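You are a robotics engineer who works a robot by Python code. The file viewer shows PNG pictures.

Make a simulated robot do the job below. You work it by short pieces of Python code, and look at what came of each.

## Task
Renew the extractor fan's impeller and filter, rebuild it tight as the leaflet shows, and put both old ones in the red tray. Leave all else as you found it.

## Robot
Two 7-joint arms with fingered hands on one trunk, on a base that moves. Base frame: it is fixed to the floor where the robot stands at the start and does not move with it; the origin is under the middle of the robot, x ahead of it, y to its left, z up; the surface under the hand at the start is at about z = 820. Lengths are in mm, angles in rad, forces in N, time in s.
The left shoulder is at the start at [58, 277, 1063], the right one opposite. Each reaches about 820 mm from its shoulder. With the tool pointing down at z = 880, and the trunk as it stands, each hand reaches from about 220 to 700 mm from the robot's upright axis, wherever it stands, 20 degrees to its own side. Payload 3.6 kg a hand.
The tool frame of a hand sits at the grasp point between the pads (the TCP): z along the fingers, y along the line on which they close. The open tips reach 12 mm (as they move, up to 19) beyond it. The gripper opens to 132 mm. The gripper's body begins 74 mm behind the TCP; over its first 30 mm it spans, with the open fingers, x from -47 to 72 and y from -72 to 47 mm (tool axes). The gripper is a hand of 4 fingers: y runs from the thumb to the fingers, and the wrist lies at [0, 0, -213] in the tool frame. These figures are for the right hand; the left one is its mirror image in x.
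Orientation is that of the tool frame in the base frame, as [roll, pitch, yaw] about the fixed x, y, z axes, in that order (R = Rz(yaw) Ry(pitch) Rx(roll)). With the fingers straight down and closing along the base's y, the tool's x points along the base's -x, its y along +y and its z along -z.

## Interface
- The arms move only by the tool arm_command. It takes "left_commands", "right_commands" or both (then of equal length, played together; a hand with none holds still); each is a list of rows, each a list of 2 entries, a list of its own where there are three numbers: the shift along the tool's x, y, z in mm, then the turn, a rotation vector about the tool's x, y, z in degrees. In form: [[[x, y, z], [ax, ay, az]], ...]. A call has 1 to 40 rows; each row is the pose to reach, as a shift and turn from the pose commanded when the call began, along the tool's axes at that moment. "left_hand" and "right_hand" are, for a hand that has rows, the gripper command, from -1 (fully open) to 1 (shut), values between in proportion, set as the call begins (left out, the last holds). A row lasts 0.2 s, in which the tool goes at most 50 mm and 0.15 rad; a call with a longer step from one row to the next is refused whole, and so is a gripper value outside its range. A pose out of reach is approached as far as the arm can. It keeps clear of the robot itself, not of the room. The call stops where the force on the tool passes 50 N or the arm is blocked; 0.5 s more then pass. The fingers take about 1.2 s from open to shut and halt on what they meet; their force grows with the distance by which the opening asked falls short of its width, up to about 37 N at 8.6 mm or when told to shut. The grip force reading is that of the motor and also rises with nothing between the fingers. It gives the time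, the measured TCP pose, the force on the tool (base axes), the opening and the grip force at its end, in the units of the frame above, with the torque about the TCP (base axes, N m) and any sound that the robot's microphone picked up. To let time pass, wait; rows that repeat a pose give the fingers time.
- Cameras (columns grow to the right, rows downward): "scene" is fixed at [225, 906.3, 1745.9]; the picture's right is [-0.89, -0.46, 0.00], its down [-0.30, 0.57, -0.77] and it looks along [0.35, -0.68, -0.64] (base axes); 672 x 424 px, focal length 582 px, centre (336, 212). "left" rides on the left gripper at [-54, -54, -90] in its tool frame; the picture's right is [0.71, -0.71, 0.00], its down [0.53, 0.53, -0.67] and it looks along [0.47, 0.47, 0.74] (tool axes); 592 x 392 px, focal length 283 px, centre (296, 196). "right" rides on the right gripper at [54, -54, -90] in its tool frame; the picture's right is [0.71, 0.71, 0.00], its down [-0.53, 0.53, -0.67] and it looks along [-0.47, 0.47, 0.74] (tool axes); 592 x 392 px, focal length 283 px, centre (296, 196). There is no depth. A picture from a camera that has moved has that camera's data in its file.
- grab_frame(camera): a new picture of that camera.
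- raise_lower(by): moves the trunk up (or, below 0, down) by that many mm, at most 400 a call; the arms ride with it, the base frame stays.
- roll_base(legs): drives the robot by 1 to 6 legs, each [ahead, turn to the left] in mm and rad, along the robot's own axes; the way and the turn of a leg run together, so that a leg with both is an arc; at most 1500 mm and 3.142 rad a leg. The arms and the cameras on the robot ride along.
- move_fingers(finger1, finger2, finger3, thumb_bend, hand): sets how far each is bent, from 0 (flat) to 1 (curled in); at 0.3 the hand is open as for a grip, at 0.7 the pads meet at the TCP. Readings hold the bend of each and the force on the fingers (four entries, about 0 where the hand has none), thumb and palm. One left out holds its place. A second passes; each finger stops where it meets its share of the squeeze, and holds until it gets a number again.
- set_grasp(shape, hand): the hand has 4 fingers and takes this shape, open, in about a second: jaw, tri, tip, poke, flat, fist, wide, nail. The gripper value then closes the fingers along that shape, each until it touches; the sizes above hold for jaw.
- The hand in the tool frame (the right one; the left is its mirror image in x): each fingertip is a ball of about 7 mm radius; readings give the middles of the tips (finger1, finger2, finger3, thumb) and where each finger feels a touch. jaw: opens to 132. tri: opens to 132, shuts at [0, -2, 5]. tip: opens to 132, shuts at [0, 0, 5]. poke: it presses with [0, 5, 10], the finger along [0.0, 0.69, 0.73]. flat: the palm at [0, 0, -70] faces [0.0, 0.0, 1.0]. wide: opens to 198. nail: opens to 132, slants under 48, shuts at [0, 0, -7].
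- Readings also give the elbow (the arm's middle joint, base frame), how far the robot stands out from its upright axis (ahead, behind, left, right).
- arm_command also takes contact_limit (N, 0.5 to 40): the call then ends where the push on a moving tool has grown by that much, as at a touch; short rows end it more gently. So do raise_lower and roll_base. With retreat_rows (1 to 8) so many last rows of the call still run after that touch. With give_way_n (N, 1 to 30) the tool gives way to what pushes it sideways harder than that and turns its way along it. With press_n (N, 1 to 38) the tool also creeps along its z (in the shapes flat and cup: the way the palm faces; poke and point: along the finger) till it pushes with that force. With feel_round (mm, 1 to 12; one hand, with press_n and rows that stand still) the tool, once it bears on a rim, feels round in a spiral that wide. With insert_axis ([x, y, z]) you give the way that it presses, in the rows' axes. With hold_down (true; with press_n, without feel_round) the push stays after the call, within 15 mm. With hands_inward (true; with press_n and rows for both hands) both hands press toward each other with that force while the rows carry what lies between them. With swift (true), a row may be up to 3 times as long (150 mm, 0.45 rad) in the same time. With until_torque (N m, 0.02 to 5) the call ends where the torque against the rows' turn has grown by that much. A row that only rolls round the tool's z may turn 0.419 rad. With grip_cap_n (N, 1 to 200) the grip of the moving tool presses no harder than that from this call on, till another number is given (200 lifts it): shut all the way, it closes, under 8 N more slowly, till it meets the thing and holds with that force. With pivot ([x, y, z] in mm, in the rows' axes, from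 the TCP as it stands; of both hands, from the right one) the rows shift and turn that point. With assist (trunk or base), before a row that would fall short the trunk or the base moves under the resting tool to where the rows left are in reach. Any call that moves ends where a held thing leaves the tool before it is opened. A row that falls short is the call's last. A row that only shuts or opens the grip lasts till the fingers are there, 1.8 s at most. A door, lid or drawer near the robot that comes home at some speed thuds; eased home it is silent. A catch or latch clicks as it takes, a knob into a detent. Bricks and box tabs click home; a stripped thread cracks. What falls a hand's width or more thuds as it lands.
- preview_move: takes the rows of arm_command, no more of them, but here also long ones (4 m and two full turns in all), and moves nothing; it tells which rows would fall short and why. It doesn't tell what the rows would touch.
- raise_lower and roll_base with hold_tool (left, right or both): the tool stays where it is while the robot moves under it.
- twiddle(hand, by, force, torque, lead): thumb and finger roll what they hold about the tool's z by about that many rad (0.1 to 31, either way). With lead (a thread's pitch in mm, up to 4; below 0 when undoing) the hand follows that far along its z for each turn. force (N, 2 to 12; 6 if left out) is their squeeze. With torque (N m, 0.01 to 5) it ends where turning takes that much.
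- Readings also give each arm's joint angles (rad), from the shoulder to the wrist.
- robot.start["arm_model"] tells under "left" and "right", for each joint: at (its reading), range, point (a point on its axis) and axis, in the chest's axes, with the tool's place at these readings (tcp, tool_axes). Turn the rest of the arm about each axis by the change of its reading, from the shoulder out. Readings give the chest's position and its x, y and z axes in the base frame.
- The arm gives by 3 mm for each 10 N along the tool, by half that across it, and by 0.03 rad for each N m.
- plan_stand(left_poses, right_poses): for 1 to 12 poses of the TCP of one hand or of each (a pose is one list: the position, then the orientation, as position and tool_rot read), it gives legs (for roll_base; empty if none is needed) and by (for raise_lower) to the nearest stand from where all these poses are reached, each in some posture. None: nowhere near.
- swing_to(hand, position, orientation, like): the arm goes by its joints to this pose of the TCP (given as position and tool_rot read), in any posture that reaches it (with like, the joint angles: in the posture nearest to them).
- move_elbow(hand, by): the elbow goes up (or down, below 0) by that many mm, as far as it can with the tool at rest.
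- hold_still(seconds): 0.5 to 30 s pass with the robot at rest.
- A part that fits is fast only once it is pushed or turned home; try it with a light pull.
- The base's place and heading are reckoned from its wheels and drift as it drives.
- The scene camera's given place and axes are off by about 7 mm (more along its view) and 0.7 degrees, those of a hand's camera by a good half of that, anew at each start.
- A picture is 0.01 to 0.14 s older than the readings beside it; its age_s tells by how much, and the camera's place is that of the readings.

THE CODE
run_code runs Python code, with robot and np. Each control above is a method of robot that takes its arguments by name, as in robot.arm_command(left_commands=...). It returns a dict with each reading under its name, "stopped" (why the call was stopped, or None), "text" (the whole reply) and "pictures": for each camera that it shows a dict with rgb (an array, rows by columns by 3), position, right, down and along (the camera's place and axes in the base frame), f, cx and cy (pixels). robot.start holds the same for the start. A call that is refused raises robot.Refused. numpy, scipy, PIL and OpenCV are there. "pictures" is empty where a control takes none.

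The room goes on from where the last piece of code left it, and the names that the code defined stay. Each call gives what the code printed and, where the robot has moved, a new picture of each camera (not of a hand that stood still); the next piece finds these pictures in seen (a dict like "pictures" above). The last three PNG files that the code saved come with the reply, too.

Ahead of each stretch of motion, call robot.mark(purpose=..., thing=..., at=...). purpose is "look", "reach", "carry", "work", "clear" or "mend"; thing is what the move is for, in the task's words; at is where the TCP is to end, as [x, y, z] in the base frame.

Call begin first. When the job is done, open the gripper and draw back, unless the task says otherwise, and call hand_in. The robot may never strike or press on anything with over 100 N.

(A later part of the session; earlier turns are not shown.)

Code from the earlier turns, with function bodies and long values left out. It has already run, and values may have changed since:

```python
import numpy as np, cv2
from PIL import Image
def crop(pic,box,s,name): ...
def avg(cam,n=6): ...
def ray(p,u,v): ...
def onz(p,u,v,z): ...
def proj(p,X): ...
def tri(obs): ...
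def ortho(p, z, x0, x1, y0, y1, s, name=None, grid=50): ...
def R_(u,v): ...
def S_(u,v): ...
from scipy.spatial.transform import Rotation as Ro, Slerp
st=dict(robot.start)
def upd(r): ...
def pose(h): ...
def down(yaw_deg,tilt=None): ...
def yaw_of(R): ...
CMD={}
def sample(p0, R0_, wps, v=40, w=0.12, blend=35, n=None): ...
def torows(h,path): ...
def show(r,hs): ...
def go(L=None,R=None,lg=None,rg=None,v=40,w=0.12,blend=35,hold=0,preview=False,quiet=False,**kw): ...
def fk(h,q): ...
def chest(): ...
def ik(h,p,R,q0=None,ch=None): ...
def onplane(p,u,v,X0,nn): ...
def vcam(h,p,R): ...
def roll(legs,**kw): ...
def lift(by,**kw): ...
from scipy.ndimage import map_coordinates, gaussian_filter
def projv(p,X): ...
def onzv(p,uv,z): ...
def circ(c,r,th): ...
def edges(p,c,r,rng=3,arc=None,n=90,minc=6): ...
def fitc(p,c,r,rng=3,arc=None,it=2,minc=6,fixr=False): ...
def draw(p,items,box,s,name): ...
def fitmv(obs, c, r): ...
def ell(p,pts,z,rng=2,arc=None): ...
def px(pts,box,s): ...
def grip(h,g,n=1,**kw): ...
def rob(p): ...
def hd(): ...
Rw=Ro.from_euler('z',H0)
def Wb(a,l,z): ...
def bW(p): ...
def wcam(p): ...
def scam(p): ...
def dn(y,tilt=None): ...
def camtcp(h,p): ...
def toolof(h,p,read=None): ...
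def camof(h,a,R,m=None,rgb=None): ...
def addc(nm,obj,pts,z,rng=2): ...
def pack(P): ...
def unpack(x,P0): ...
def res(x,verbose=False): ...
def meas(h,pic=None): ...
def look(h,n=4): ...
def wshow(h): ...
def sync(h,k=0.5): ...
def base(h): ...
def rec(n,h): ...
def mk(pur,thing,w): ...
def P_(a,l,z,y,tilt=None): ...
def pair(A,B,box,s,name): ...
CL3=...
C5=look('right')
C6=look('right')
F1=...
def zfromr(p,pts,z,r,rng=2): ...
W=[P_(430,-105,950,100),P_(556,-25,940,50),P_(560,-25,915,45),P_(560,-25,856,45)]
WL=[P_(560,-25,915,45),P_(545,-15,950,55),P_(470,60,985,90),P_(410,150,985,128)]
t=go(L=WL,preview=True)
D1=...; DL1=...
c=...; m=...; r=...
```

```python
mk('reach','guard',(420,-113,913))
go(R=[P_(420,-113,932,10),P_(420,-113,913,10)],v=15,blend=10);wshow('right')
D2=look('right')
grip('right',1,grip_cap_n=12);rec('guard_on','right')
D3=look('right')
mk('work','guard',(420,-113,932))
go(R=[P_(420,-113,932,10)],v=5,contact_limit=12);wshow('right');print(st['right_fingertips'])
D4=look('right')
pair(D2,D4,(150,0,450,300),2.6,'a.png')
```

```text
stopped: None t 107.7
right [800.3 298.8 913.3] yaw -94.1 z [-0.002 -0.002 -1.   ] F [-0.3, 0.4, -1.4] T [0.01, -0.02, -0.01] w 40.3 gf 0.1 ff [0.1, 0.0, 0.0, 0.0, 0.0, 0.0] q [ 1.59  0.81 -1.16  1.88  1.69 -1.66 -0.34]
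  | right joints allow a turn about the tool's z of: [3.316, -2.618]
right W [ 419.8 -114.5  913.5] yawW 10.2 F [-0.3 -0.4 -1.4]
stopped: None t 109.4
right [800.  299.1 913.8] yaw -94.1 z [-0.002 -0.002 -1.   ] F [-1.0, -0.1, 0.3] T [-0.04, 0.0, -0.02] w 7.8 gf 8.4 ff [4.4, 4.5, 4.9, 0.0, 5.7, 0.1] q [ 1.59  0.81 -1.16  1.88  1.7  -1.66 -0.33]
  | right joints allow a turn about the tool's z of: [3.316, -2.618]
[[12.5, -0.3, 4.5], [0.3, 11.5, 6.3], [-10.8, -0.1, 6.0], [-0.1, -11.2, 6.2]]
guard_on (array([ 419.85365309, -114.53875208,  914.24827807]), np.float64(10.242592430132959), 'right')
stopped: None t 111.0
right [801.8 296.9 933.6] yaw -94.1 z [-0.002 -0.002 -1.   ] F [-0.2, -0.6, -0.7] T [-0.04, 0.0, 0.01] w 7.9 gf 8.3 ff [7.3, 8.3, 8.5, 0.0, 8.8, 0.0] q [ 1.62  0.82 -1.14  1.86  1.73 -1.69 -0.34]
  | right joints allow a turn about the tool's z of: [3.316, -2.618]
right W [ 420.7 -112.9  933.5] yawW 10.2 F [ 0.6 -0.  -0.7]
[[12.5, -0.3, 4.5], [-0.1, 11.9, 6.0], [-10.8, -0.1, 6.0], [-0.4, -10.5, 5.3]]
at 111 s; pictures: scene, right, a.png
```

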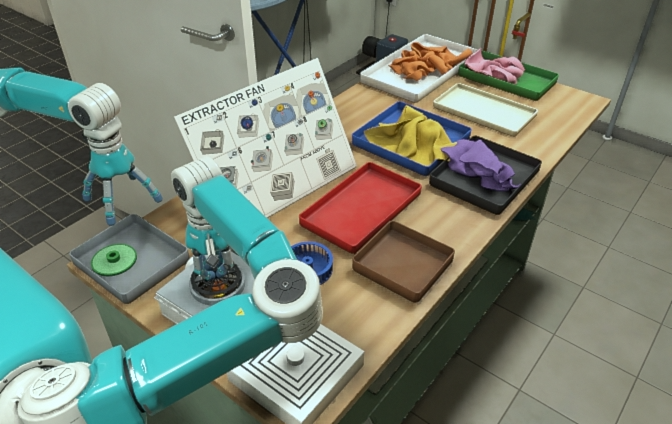

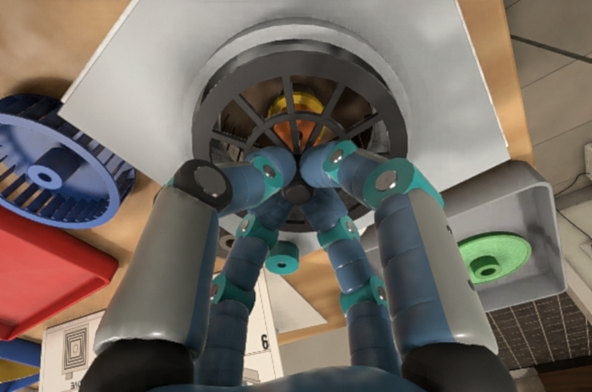

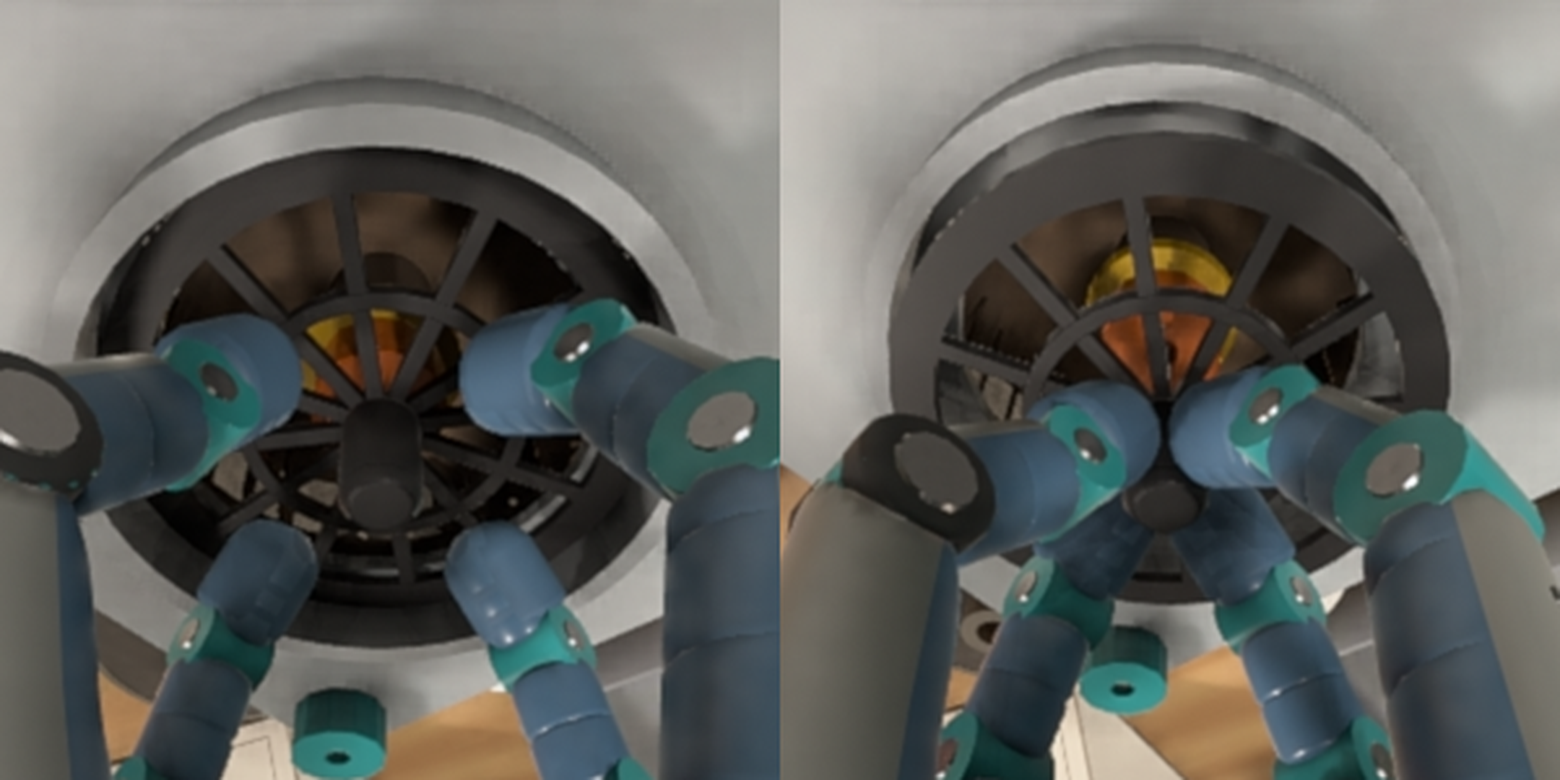

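```python
W=[P_(425,-120,952,10),P_(552,-288,935,10),P_(552,-288,855,10)]
t=go(R=W,preview=True,v=35,blend=25)
if 'every row' in t:
    mk('carry','guard',(552,-288,842))
    go(R=W,v=35,blend=25,quiet=True)
    go(R=[P_(552,-288,833,10)],v=5,contact_limit=2.5);wshow('right')
    DL2=look('left'); S7=avg('scene',3)
    crop(S7,(145,232,285,360),8,'b.png')
```

```text
every row is in reach
right fingertips at the last pose, as now bent (base frame): [[600.0, 225.0, 849.0], [611.0, 212.0, 849.0], [599.0, 202.0, 848.0], [590.0, 214.0, 849.0]]
stopped: stopped in row 5 (right hand): the force on the tool changed by as much as was asked; the commanded pose now lies on the row's line, as far along as the tool got t 115.1
right [599.1 213.8 841.8] yaw -94.2 z [ 0.004  0.002 -1.   ] F [-0.2, 0.1, 0.7] T [-0.01, 0.01, -0.01] w 8.5 gf 10.3 ff [8.2, 10.0, 10.1, 0.0, 10.6, 0.1] q [ 1.37  0.98 -1.18  1.4   1.56 -1.56 -1.04]
  | right joints allow a turn about the tool's z of: [4.014, -1.92]
  | stopped in row 5 (right hand): the force on the tool changed by as much as was asked; the commanded pose now lies on the row's line, as far along as the tool got
right W [ 551.7 -289.4  842.9] yawW 10.0 F [-0.  -0.2  0.7]
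at 115 s; pictures: scene, right, b.png
```

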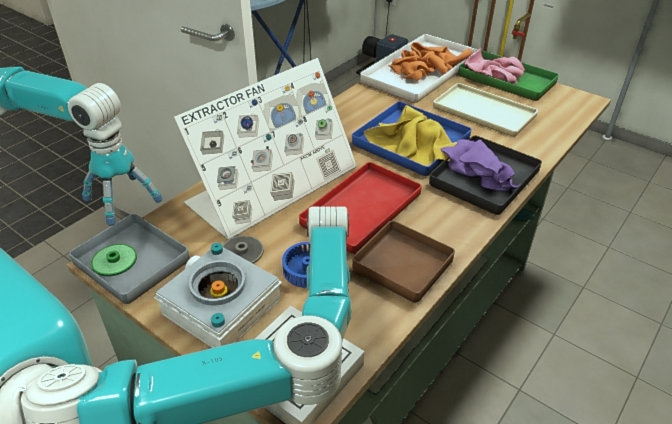

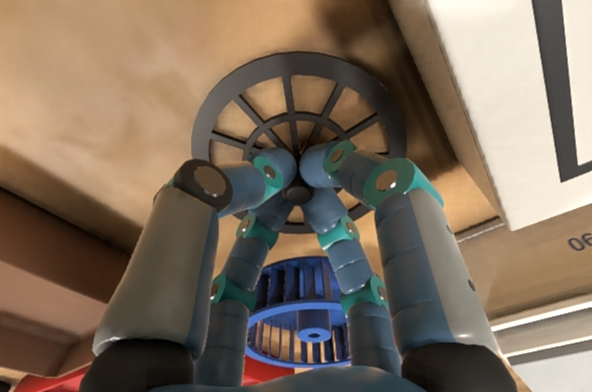

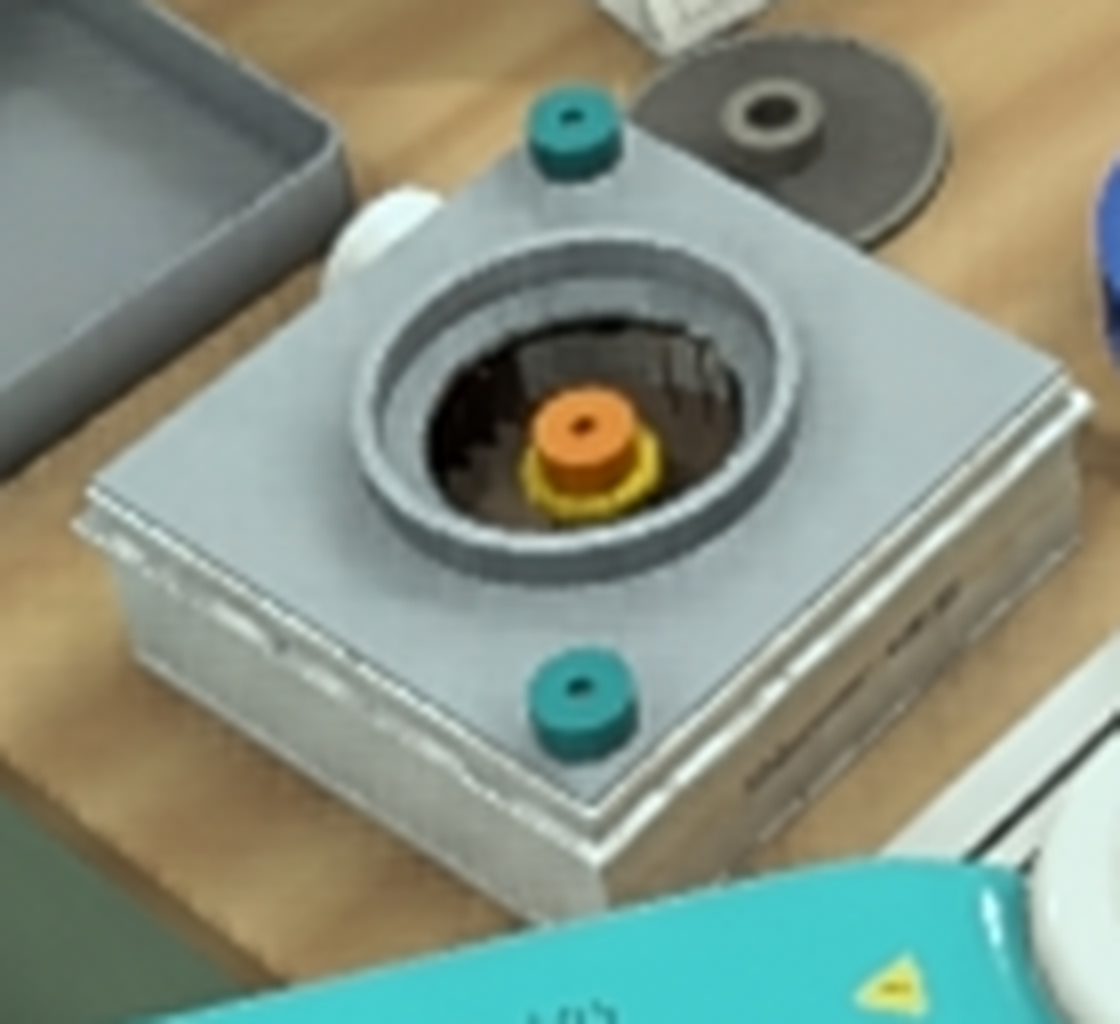

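```python
rec('guard_off','right'); D5=look('right')
mk('clear','guard',(530,-275,945))
grip('right',0.5)
D6=look('right')
go(R=[P_(552,-289,890,10),P_(525,-273,950,10)],v=35,blend=25,quiet=True)
mk('reach','near thumb nut',(356.5,-186,950))
r=upd(robot.set_grasp(shape='tip',hand='right'));print(st['right_fingertips'],st['right_bend'])
go(R=[P_(356.5,-186,950,10)],rg=0.35,v=40);sync('right');wshow('right');print(st['right_fingertips'],st['right_bend'])
N1=look('right')
crop(N1,(0,0,592,392),2.5,'a.png')
```

```text
guard_off (array([ 551.6592081 , -289.40906163,  842.9218853 ]), np.float64(9.995608604567536), 'right')
stopped: None t 116.3
right [599.6 211.9 841.2] yaw -94.2 z [ 0.004  0.002 -1.   ] F [0.7, 0.5, 0.2] T [-0.02, -0.02, -0.01] w 31.0 gf 0.1 ff [0.0, 0.0, 0.1, 0.0, 0.0, 0.0] q [ 1.37  0.97 -1.18  1.4   1.56 -1.56 -1.04]
  | right joints allow a turn about the tool's z of: [4.014, -1.92]
[[23.2, 0.0, 5.5], [-0.4, 23.6, 4.5], [-23.3, 0.3, 6.2], [-0.1, -23.2, 6.1]]
[[92.3, -0.7, -6.0], [0.3, 72.0, 6.4], [-92.9, 0.1, -7.1], [0.7, -72.0, 6.4]] [0.1, 0.31, 0.09, 0.32]
stopped: None t 120.6
right [748.1 376.7 949.1] yaw -94.3 z [-0.004 -0.004 -1.   ] F [0.6, 0.3, -0.9] T [-0.02, 0.06, 0.02] w 45.9 gf 6.8 ff [0.0, 0.1, 0.0, 0.1, 0.0, 0.1] q [ 1.55  1.09 -1.03  2.19  1.83 -1.69 -0.27]
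  | right joints allow a turn about the tool's z of: [3.316, -2.793]
right W [ 357.2 -184.7  949.7] yawW 10.0 F [-0.4  0.5 -0.9]
[[95.8, 0.0, -9.5], [-0.3, 24.3, 3.7], [-94.1, 0.0, -7.6], [-0.2, -32.2, 4.8]] [0.05, 0.6, 0.07, 0.54]
at 121 s; pictures: scene, right, a.png
```

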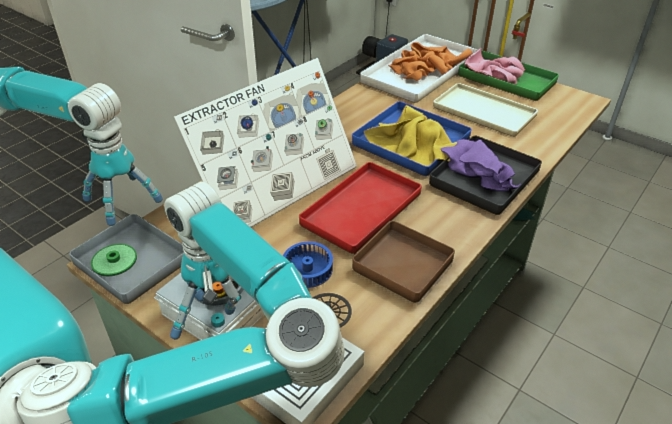

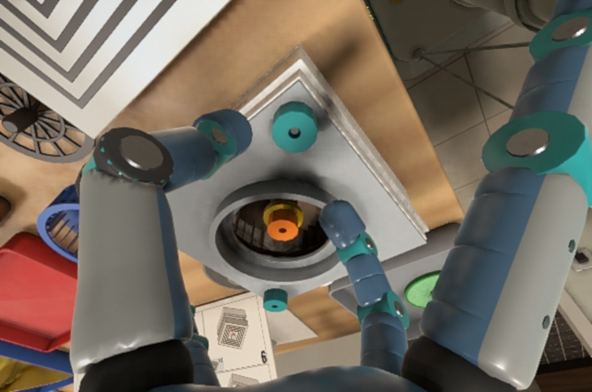

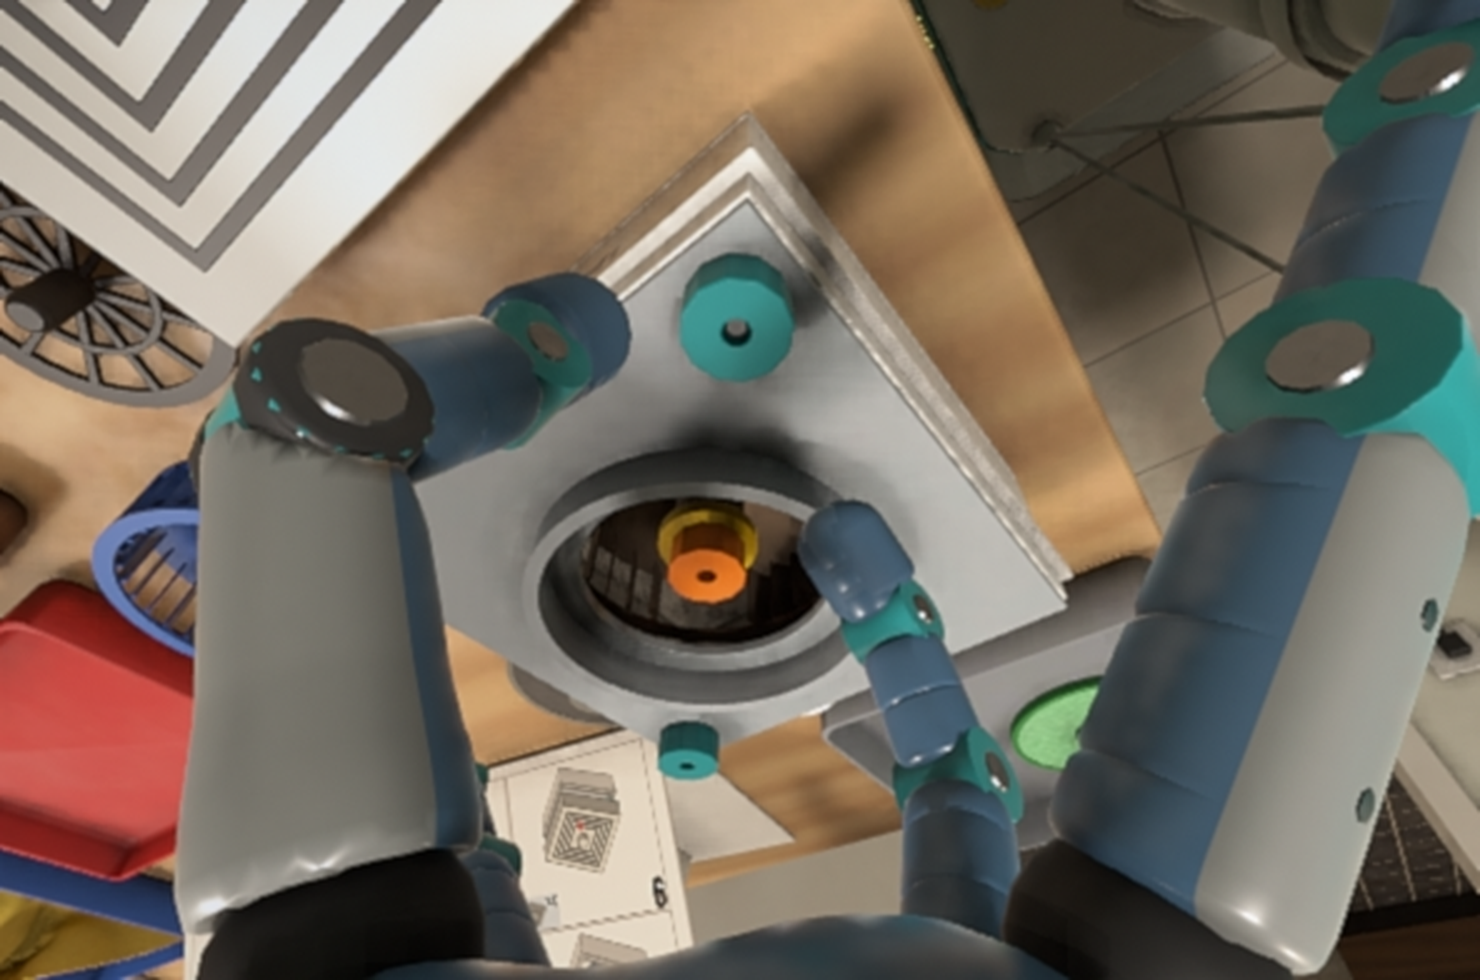

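```python
c,r,EA,m=ell(N1,px([(680,326),(792,326),(736,274),(736,380)],(0,0),2.5),905);print('nutA',c,r,m)
c,r,E,m=ell(N1,px([(721,331),(751,331),(736,317),(736,346)],(0,0),2.5),905,rng=1.2);print('hole',c,r,m)
print('nutA',tri([(N1,736/2.5,331/2.5),(C5,549,332)]))
print('nutB',tri([(N1,687/2.5,766/2.5),(C6,347.7,326),(D1,707/2.5,578/2.5),(D4,150+(1122-780)/2.6,690/2.6),(D2,150+338/2.6,757/2.6)]))
c,r,E,m=ell(N1,px([(524,590),(700,482),(700,722),(860,530)],(0,0),2.5),905);print('ring',c,r,m)
print('orange',onz(N1,707/2.5,577/2.5,889),onz(N1,707/2.5,577/2.5,886))
print('plate corners',[onz(N1,u/2.5,v/2.5,892).round(1) for u,v in ((749,199),(1066,609))])
crop(N1,(255,35,335,165),8,'a.png')
```

```text
nutA [ 357.29240242 -185.35302709  905.        ] 12.167202118786564 0.10577863436519852
hole [ 357.20788677 -185.49919072  905.        ] 3.249376361337125 0.036961448409728925
nutA (array([ 356.91413785, -185.71460344,  904.5574612 ]), [array([ 0.4, -0.4]), array([-0.4,  0.3])])
nutB (array([485.11866876, -38.21170193, 903.53918554]), [array([0.3, 0.2]), array([0. , 0.1]), array([-0.7,  0.4]), array([-0.1, -0.8]), array([ 0.5, -0.1])])
ring [ 420.95722144 -108.16372588  905.        ] 58.08016834166517 0.7040662949034058
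orange [ 421.0611618  -111.91637294  889.        ] [ 423.22388243 -109.23905703  886.        ]
plate corners [array([ 341.7, -203.1,  892. ]), array([331.4, -34.8, 892. ])]
at 121 s; pictures: a.png
```

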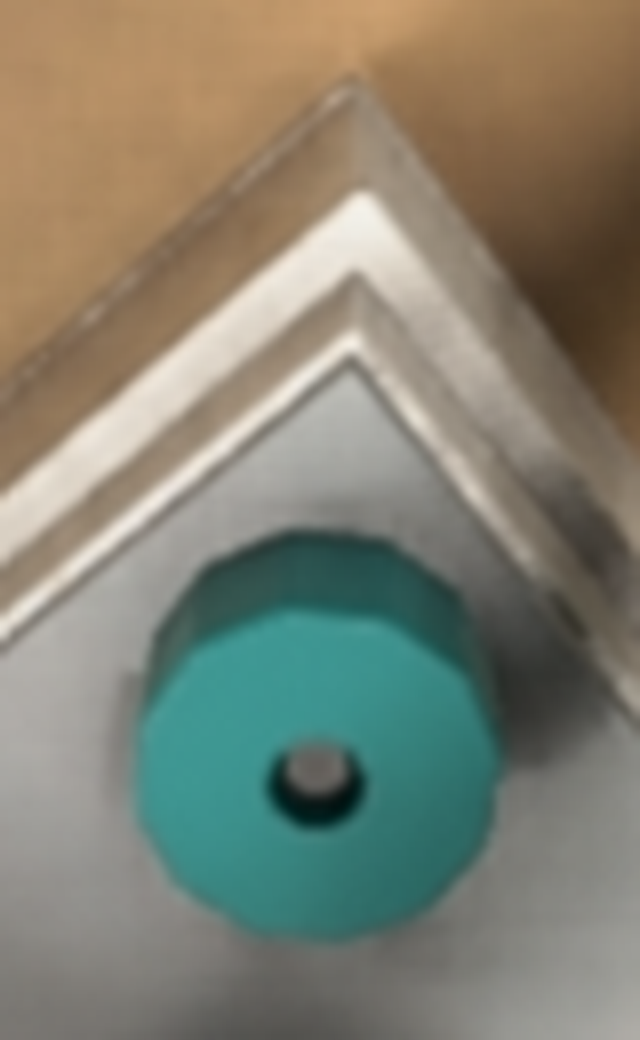

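```python
def intool(c,X): return c['R'].inv().apply(np.array(X)-c['tcp'])
mk('reach','near thumb nut',(357,-185.6,906))
go(R=[P_(357,-185.6,922,10),P_(357,-185.6,906,10)],v=14,blend=8);wshow('right')
N2=look('right')
def nutfit(c,g,r=12.15,rng=4):
    cc,r0,E,m=fitc(c,g,3.25,rng=rng,it=3); c1,r1,E1,m1=fitc(c,cc,r,rng=2.5)
    o=c['position']; X=o+(cc-o)*r/r1
    print('nut',X.round(2),'tool',intool(c,X).round(2),'r',round(r0,2),round(r1,2),round(m,2),round(m1,2),'px',proj(c,X).round(1)); return X,[(cc,r0),(c1,r1)]
X,its=nutfit(N2,[357,-185.6,904.6],rng=7)
draw(N2,its,(200,100,400,280),5,'a.png')
```

```text
stopped: None t 122.1
right [747.6 379.5 905.2] yaw -94.3 z [-0.004 -0.003 -1.   ] F [-0.1, 0.2, 0.2] T [-0.01, 0.03, -0.01] w 44.6 gf 0.1 ff [0.0, 0.0, 0.1, 0.0, 0.1, 0.0] q [ 1.46  1.07 -1.09  2.23  1.72 -1.64 -0.26]
  | right joints allow a turn about the tool's z of: [3.316, -2.618]
right W [ 354.6 -185.4  906.1] yawW 10.0 F [-0.2 -0.1  0.2]
nut [ 355.57 -186.83  906.36] tool [-0.68 -1.56 -0.27] r 3.15 12.39 0.04 0.15 px [290.8 187.5]
at 122 s; pictures: scene, right, a.png
```

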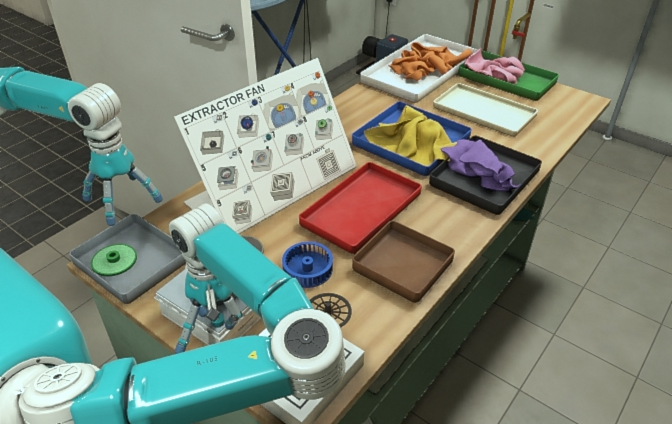

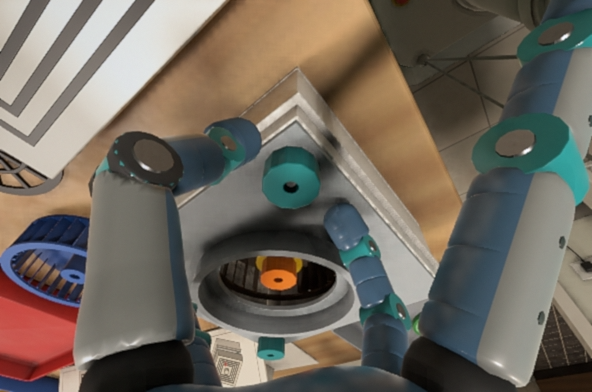

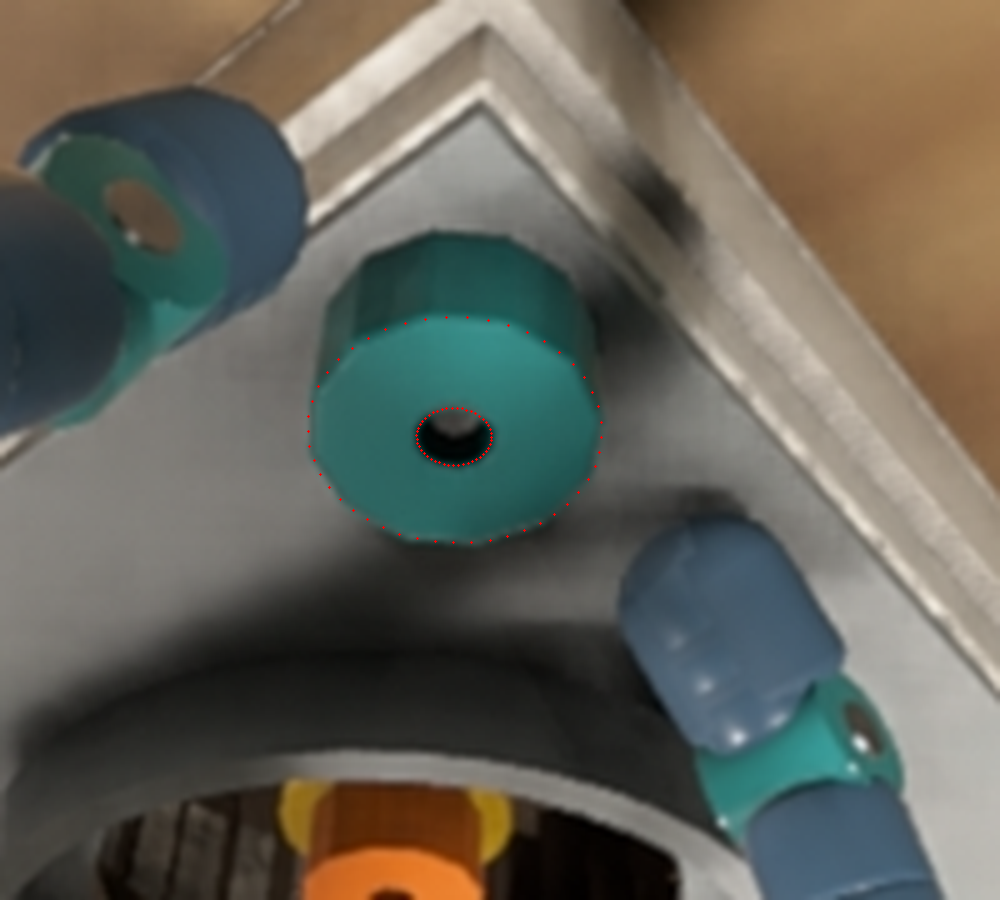

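```python
def nudge(h,da,dl,dz,dyaw=0,**kw):
    p,R=base(h); t=(p+Rw.apply([da,dl,dz]),Ro.from_euler('z',dyaw,degrees=True)*R)
    kw.setdefault('v',10)
    return go(**{'L' if h=='left' else 'R':[t]},**kw)
def twid(h,**kw):
    r=upd(robot.twiddle(hand=h,**kw));CMD[h]=None;show(r,[h]);print(st[h+'_fingertips']);wshow(h);return r
mk('work','near thumb nut',(357,-186,908))
nudge('right',1.4,-0.8,-0.3,rg=0.5,quiet=True);wshow('right')
N3=look('right');X,its=nutfit(N3,[357,-185.6,904.6],rng=6)
r=twid('right',by=-6.28,lead=-1.5,force=8)
N4=look('right')
pair(N3,N4,(200,100,400,280),3.8,'a.png')
print(r['text'])
```

```text
right W [ 357.3 -186.3  905.8] yawW 10.0 F [0.1 0.2 0.1]
nut [ 356.35 -186.87  906.77] tool [ 1.02 -0.41 -0.97] r 3.19 12.45 0.04 0.15 px [295.7 187.8]
stopped: it turns too hard, or the strokes slip, at about 1.38 N m t 144.9
right [745.4 384.3 904.8] yaw -73.3 z [ 0.011 -0.023 -1.   ] F [0.2, -0.2, -0.4] T [0.0, 0.01, -0.02] w 28.0 gf 0.1 ff [0.1, 0.0, 0.1, 0.1, 0.0, 0.1] q [ 1.42  1.09 -1.04  2.27  1.7  -1.64 -0.62]
  | fingers rolled: -0.244
  | strokes: 3
  | stopped: it turns too hard, or the strokes slip, at about 1.38 N m
[[95.9, 0.0, -9.1], [0.0, 20.0, 4.6], [-92.5, 0.4, -5.4], [-0.1, -20.1, 5.4]]
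right W [ 351.1 -189.1  905.6] yawW 30.9 F [ 0.1  0.2 -0.4]
t: 144.9
left_position: [1059.4, 245.1, 982.3]
left_tool_rot: [-3.139, -0.004, -2.725]
left_contact_force: [-0.7, 0.0, 0.7]
left_mean force: [-0.06, 0.02, -0.22]
left_torque: [0.03, 0.0, 0.01]
left_grip_width: 131.2
left_grip_force: 0.2
left_shape: jaw
left_bend: [0.3, 0.29, 0.3, 0.31]
left_finger forces: [0.0, 0.0, 0.1, 0.0, 0.1, 0.0]
left_fingertips: [[-71.5, 0.2, 5.4], [-0.8, 72.9, 4.5], [73.0, 0.1, 5.0], [0.3, -73.8, 5.0]]
left_joint angles: [1.805, 0.977, -1.262, 1.913, -1.232, 1.616, 1.998]
left_elbow: [1347.1, 270.9, 1173.1]
right_position: [745.4, 384.3, 904.8]
right_tool_rot: [3.138, 0.025, 1.863]
right_contact_force: [0.2, -0.2, -0.4]
right_mean force: [-0.22, 0.76, 0.48]
right_torque: [0.0, 0.01, -0.02]
right_grip_width: 28.0
right_grip_force: 0.1
right_shape: tip
right_bend: [0.05, 0.62, 0.09, 0.62]
right_finger forces: [0.1, 0.0, 0.1, 0.1, 0.0, 0.1]
right_fingertips: [[95.9, 0.0, -9.1], [0.0, 20.0, 4.6], [-92.5, 0.4, -5.4], [-0.1, -20.1, 5.4]]
right_joint angles: [1.422, 1.093, -1.042, 2.269, 1.702, -1.637, -0.62]
right_elbow: [481.6, 509.5, 1091.1]
trunk travel left (down, up): [-331.0, 345.0]
robot x, y, heading: [1014.5, 677.5, -1.819]
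stands out: [479.0, 260.0, 481.0, 543.0]
chest position: [1012.2, 663.7, 1053.2]
chest axes: [[-0.2411, -0.9676, -0.075], [0.9703, -0.2418, 0.0], [-0.0181, -0.0728, 0.9972]]
fingers rolled: -0.244
strokes: 3
stopped: it turns too hard, or the strokes slip, at about 1.38 N m
at 145 s; pictures: scene, right, a.png
```

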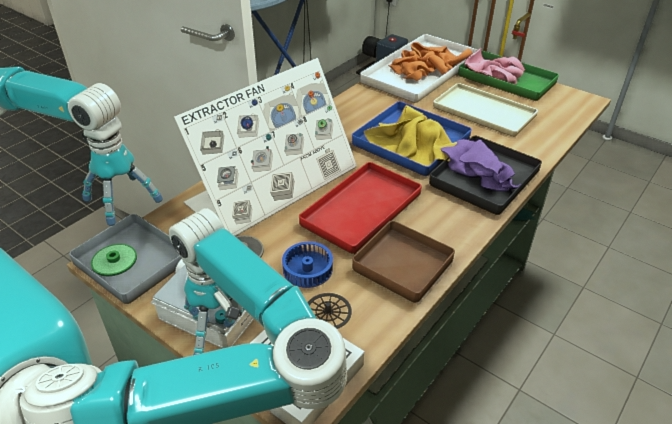

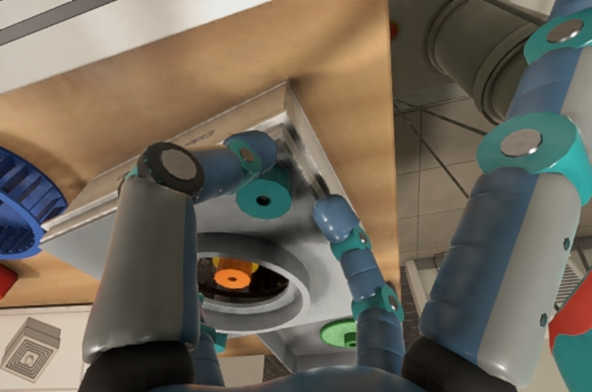

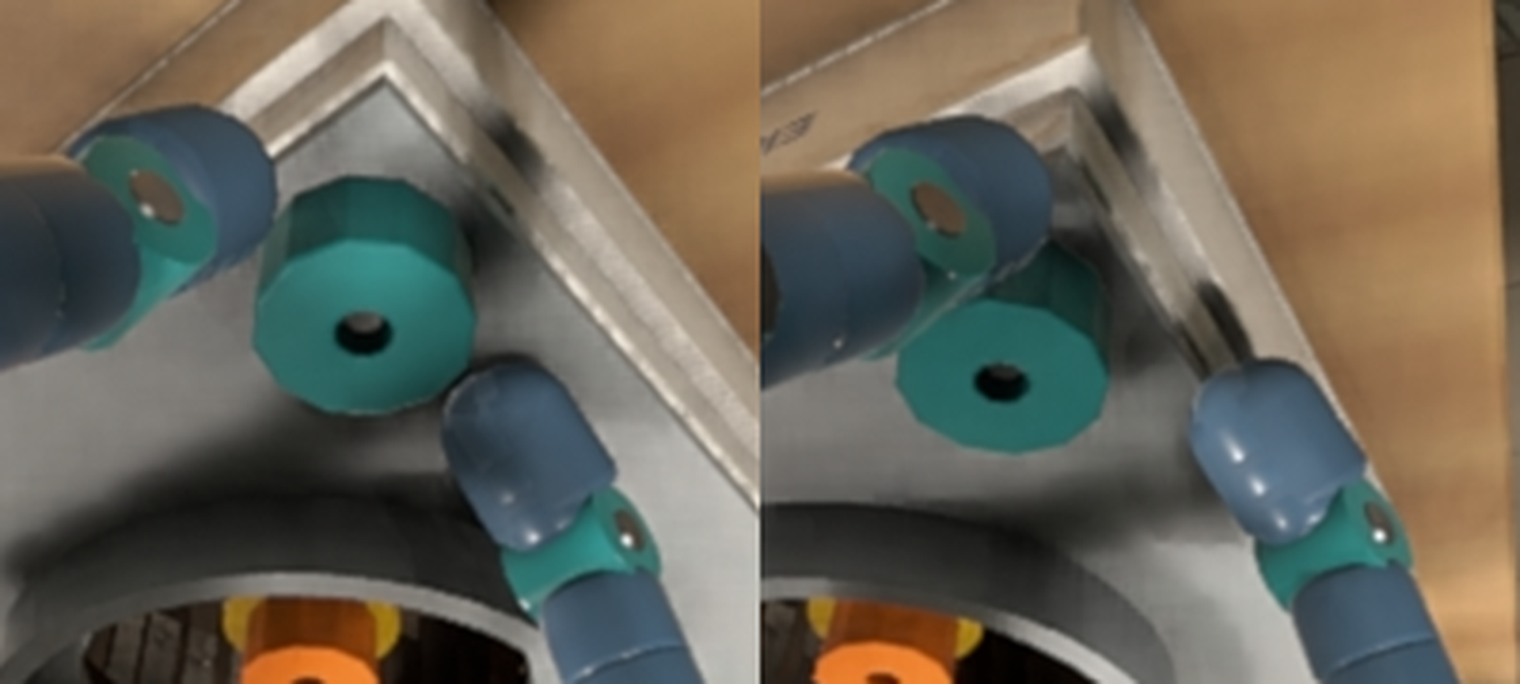

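```python
S8=avg('scene',4);DL3=look('left')
pair(S7,S8,(145,232,290,360),5,'a.png')
pair(DL2,DL3,(200,170,420,360),3.5,'b.png')
print(onz(N4,200+(1002-760)/3.8,100+382/3.8,904.6),onz(N4,232,279,889))
ortho(N4,892,300,540,-240,0,4,'c.png',20)
```

```text
[ 366.38947766 -184.38481704  904.6       ] [ 419.08987025 -102.70891396  889.        ]
at 145 s; pictures: a.png, b.png, c.png
```

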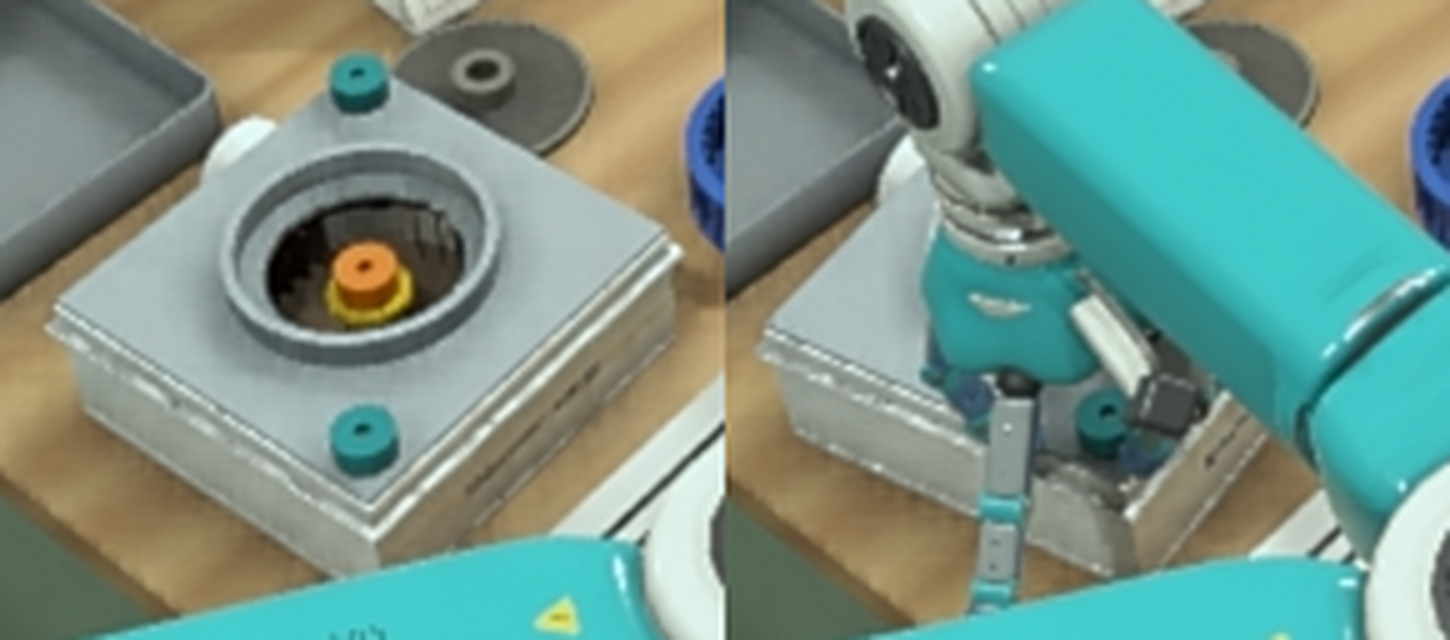

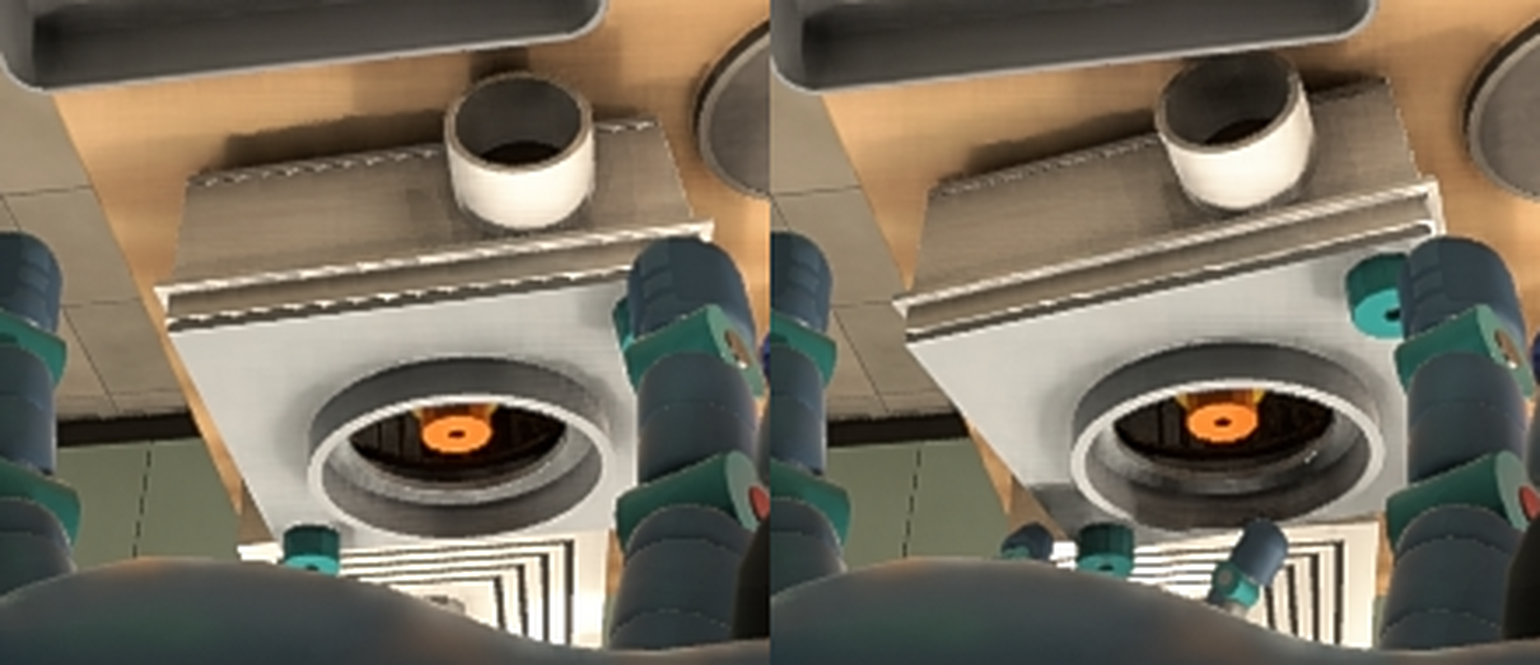

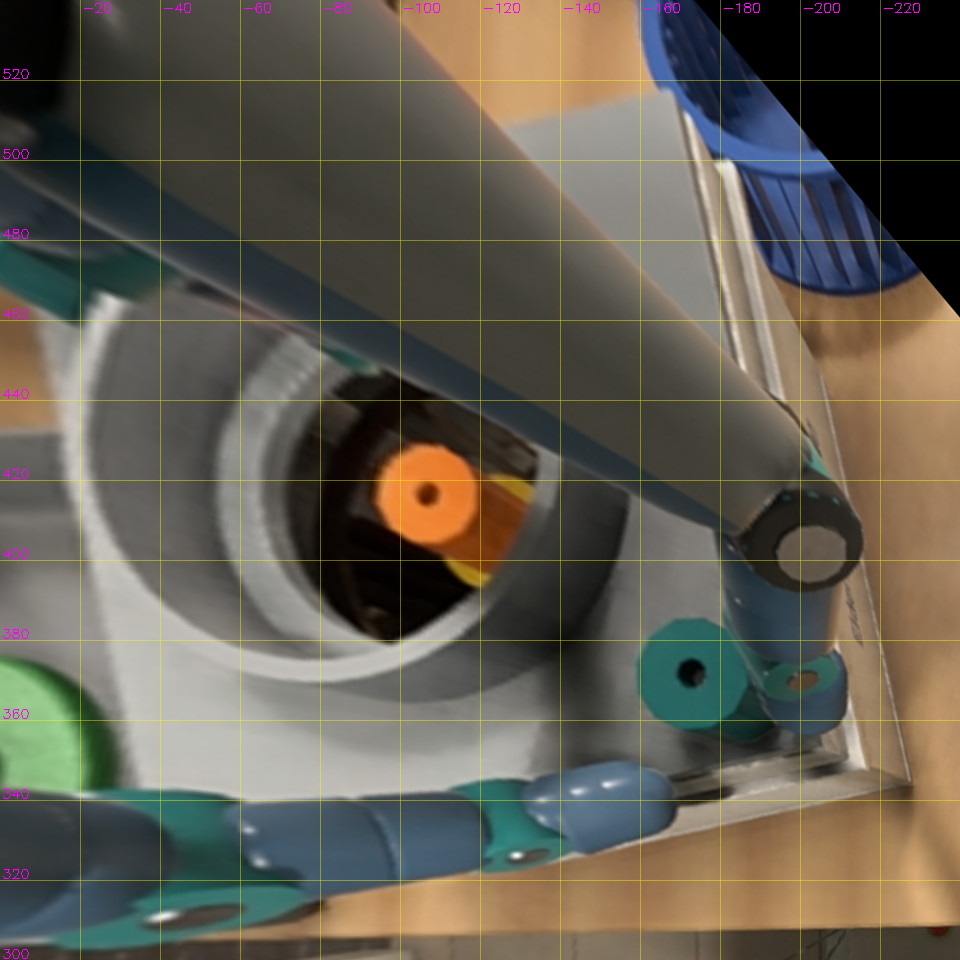

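```python
def polar(c,X,r0=9,r1=15):
    th=np.radians(np.arange(0,360,1.0)); rs=np.arange(r0,r1,.05); im=c['rgb'].astype(float); out=[]
    for t in th:
        U=projv(c,np.stack([X[0]+rs*np.cos(t),X[1]+rs*np.sin(t),np.full_like(rs,X[2])],-1))
        pr=np.stack([map_coordinates(im[...,k],[U[:,1]-.5,U[:,0]-.5],order=1) for k in range(3)],-1)
        g=np.linalg.norm(gaussian_filter(pr,(5,0),order=(1,0),mode='nearest'),axis=1); out.append(rs[g.argmax()])
    out=np.array(out); d=out-gaussian_filter(out,12,mode='wrap'); ok=abs(d)<.45
    z=(d[ok]*np.exp(12j*th[ok])).sum()/ok.sum(); return np.degrees(np.angle(z))/12%30,abs(z),np.median(out)
X3,_=nutfit(N3,[357,-185.6,904.6],rng=6);X4,_=nutfit(N4,[366.4,-184.4,904.6],rng=3)
print(polar(N3,X3),polar(N4,X4))
a=ortho(N3,X3[2],X3[0]-25,X3[0]+25,X3[1]-25,X3[1]+25,14,None,0);b=ortho(N4,X4[2],X4[0]-25,X4[0]+25,X4[1]-25,X4[1]+25,14,None,0)
Image.fromarray(np.hstack([a,b])).save('a.png')
for nm,c,o in (('before',DL2,0),('after',DL3,770)):
    pts={'before':[(168,333),(457,435),(310,563)],'after':[(907,348),(1222,422),(1105,568),(1432,234),(1395,315)]}[nm]
    print(nm,[onz(c,200+(u-o)/3.5,170+v/3.5,z).round(1) for (u,v),z in zip(pts,(892,889,904.6,892,904.6))])
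```

```text
nut [ 356.35 -186.87  906.77] tool [ 1.02 -0.41 -0.97] r 3.19 12.45 0.04 0.15 px [295.7 187.8]
nut [ 366.65 -183.89  904.29] tool [-15.98  -3.52   1.72] r 3.08 12.11 0.05 0.12 px [263.5 200.9]
(np.float64(3.4027213934786), np.float64(0.05201616674912091), np.float64(12.150000000000045)) (np.float64(19.020565811328062), np.float64(0.05365556147155613), np.float64(12.200000000000045))
before [array([330.9, -34.8, 892. ]), array([ 418.9, -114.7,  889. ]), array([ 356. , -179.5,  904.6])]
after [array([319.5, -41.2, 892. ]), array([ 417.6, -104.7,  889. ]), array([ 365.7, -184.6,  904.6]), array([481. ,  -4.3, 892. ]), array([469.4, -23.9, 904.6])]
at 145 s; pictures: a.png
```

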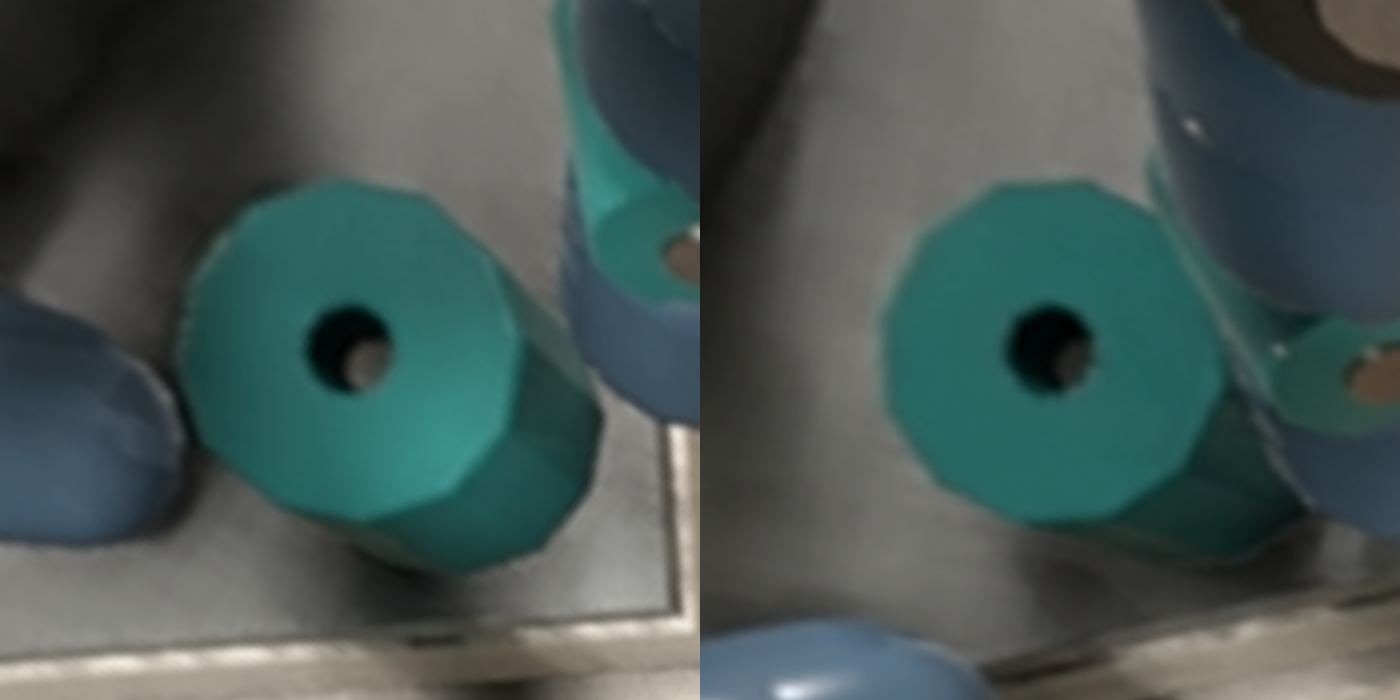

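```python
mk('mend','near thumb nut',(366.3,-184.3,935))
go(R=[P_(351,-189,925,31),P_(362,-186,940,22)],v=20,blend=10,quiet=True)
upd(robot.set_grasp(shape='jaw',hand='right'))
WL=[P_(455,20,975,108),P_(469.4,-23.9,945,102)]
WR=[P_(366.3,-184.3,935,12.9)]
t=go(L=WL,R=WR,preview=True)
if 'every row' in t:
    mk('reach','far thumb nut',(469.4,-23.9,945))
    go(L=WL,R=WR,lg=0.4,rg=0.4,v=30);sync('left');sync('right');wshow('left');wshow('right')
    N5=look('right');M1=look('left')
    XA,i1=nutfit(N5,[366.3,-184.3,904.6],rng=5);XB,i2=nutfit(M1,[469.4,-23.9,904.6],rng=6)
    draw(N5,i1,(200,60,400,260),4,'a.png');draw(M1,i2,(200,60,400,260),4,'b.png')
```

```text
every row is in reach
left fingertips at the last pose, as now bent (base frame): [[949.0, 226.0, 939.0], [880.0, 302.0, 939.0], [804.0, 232.0, 939.0], [875.0, 156.0, 939.0]]
right fingertips at the last pose, as now bent (base frame): [[747.0, 442.0, 930.0], [816.0, 366.0, 929.0], [744.0, 298.0, 927.0], [673.0, 370.0, 929.0]]
stopped: None t 149.2
left [877.9 230.9 943. ] yaw -2.2 z [-0.004  0.002 -1.   ] F [0.1, -0.2, 0.4] T [-0.04, -0.01, 0.0] w 38.7 gf 0.0 ff [0.0, 0.1, 0.0, 0.0, 0.0, 0.1] q [ 1.85  0.38 -1.31  1.28 -1.36  1.6   1.49]
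right [745.9 368.4 935.3] yaw -91.1 z [ 0.001 -0.002 -1.   ] F [0.7, 0.2, -0.1] T [0.0, 0.0, 0.02] w 41.3 gf 4.9 ff [0.0, 0.0, 0.0, 0.0, 0.1, 0.0] q [ 1.5   1.07 -1.04  2.17  1.78 -1.69 -0.35]
  | left joints allow a turn about the tool's z of: [4.363, -1.571]
  | right joints allow a turn about the tool's z of: [3.316, -2.618]
left W [467.2 -22.1 942.3] yawW 102.0 F [0.2 0.1 0.4]
right W [ 365.6 -185.2  935.7] yawW 13.1 F [-0.4  0.6 -0.1]
nut [ 366.55 -185.44  905.75] tool [-0.83 -0.48 30.  ] r 3.25 12.27 0.05 0.1 px [293.  149.4]
nut [470.88 -26.34 902.76] tool [ 4.85 -2.8  39.55] r 1.48 11.98 0.15 0.15 px [308.6 134.4]
at 149 s; pictures: scene, right, left, a.png, b.png
```

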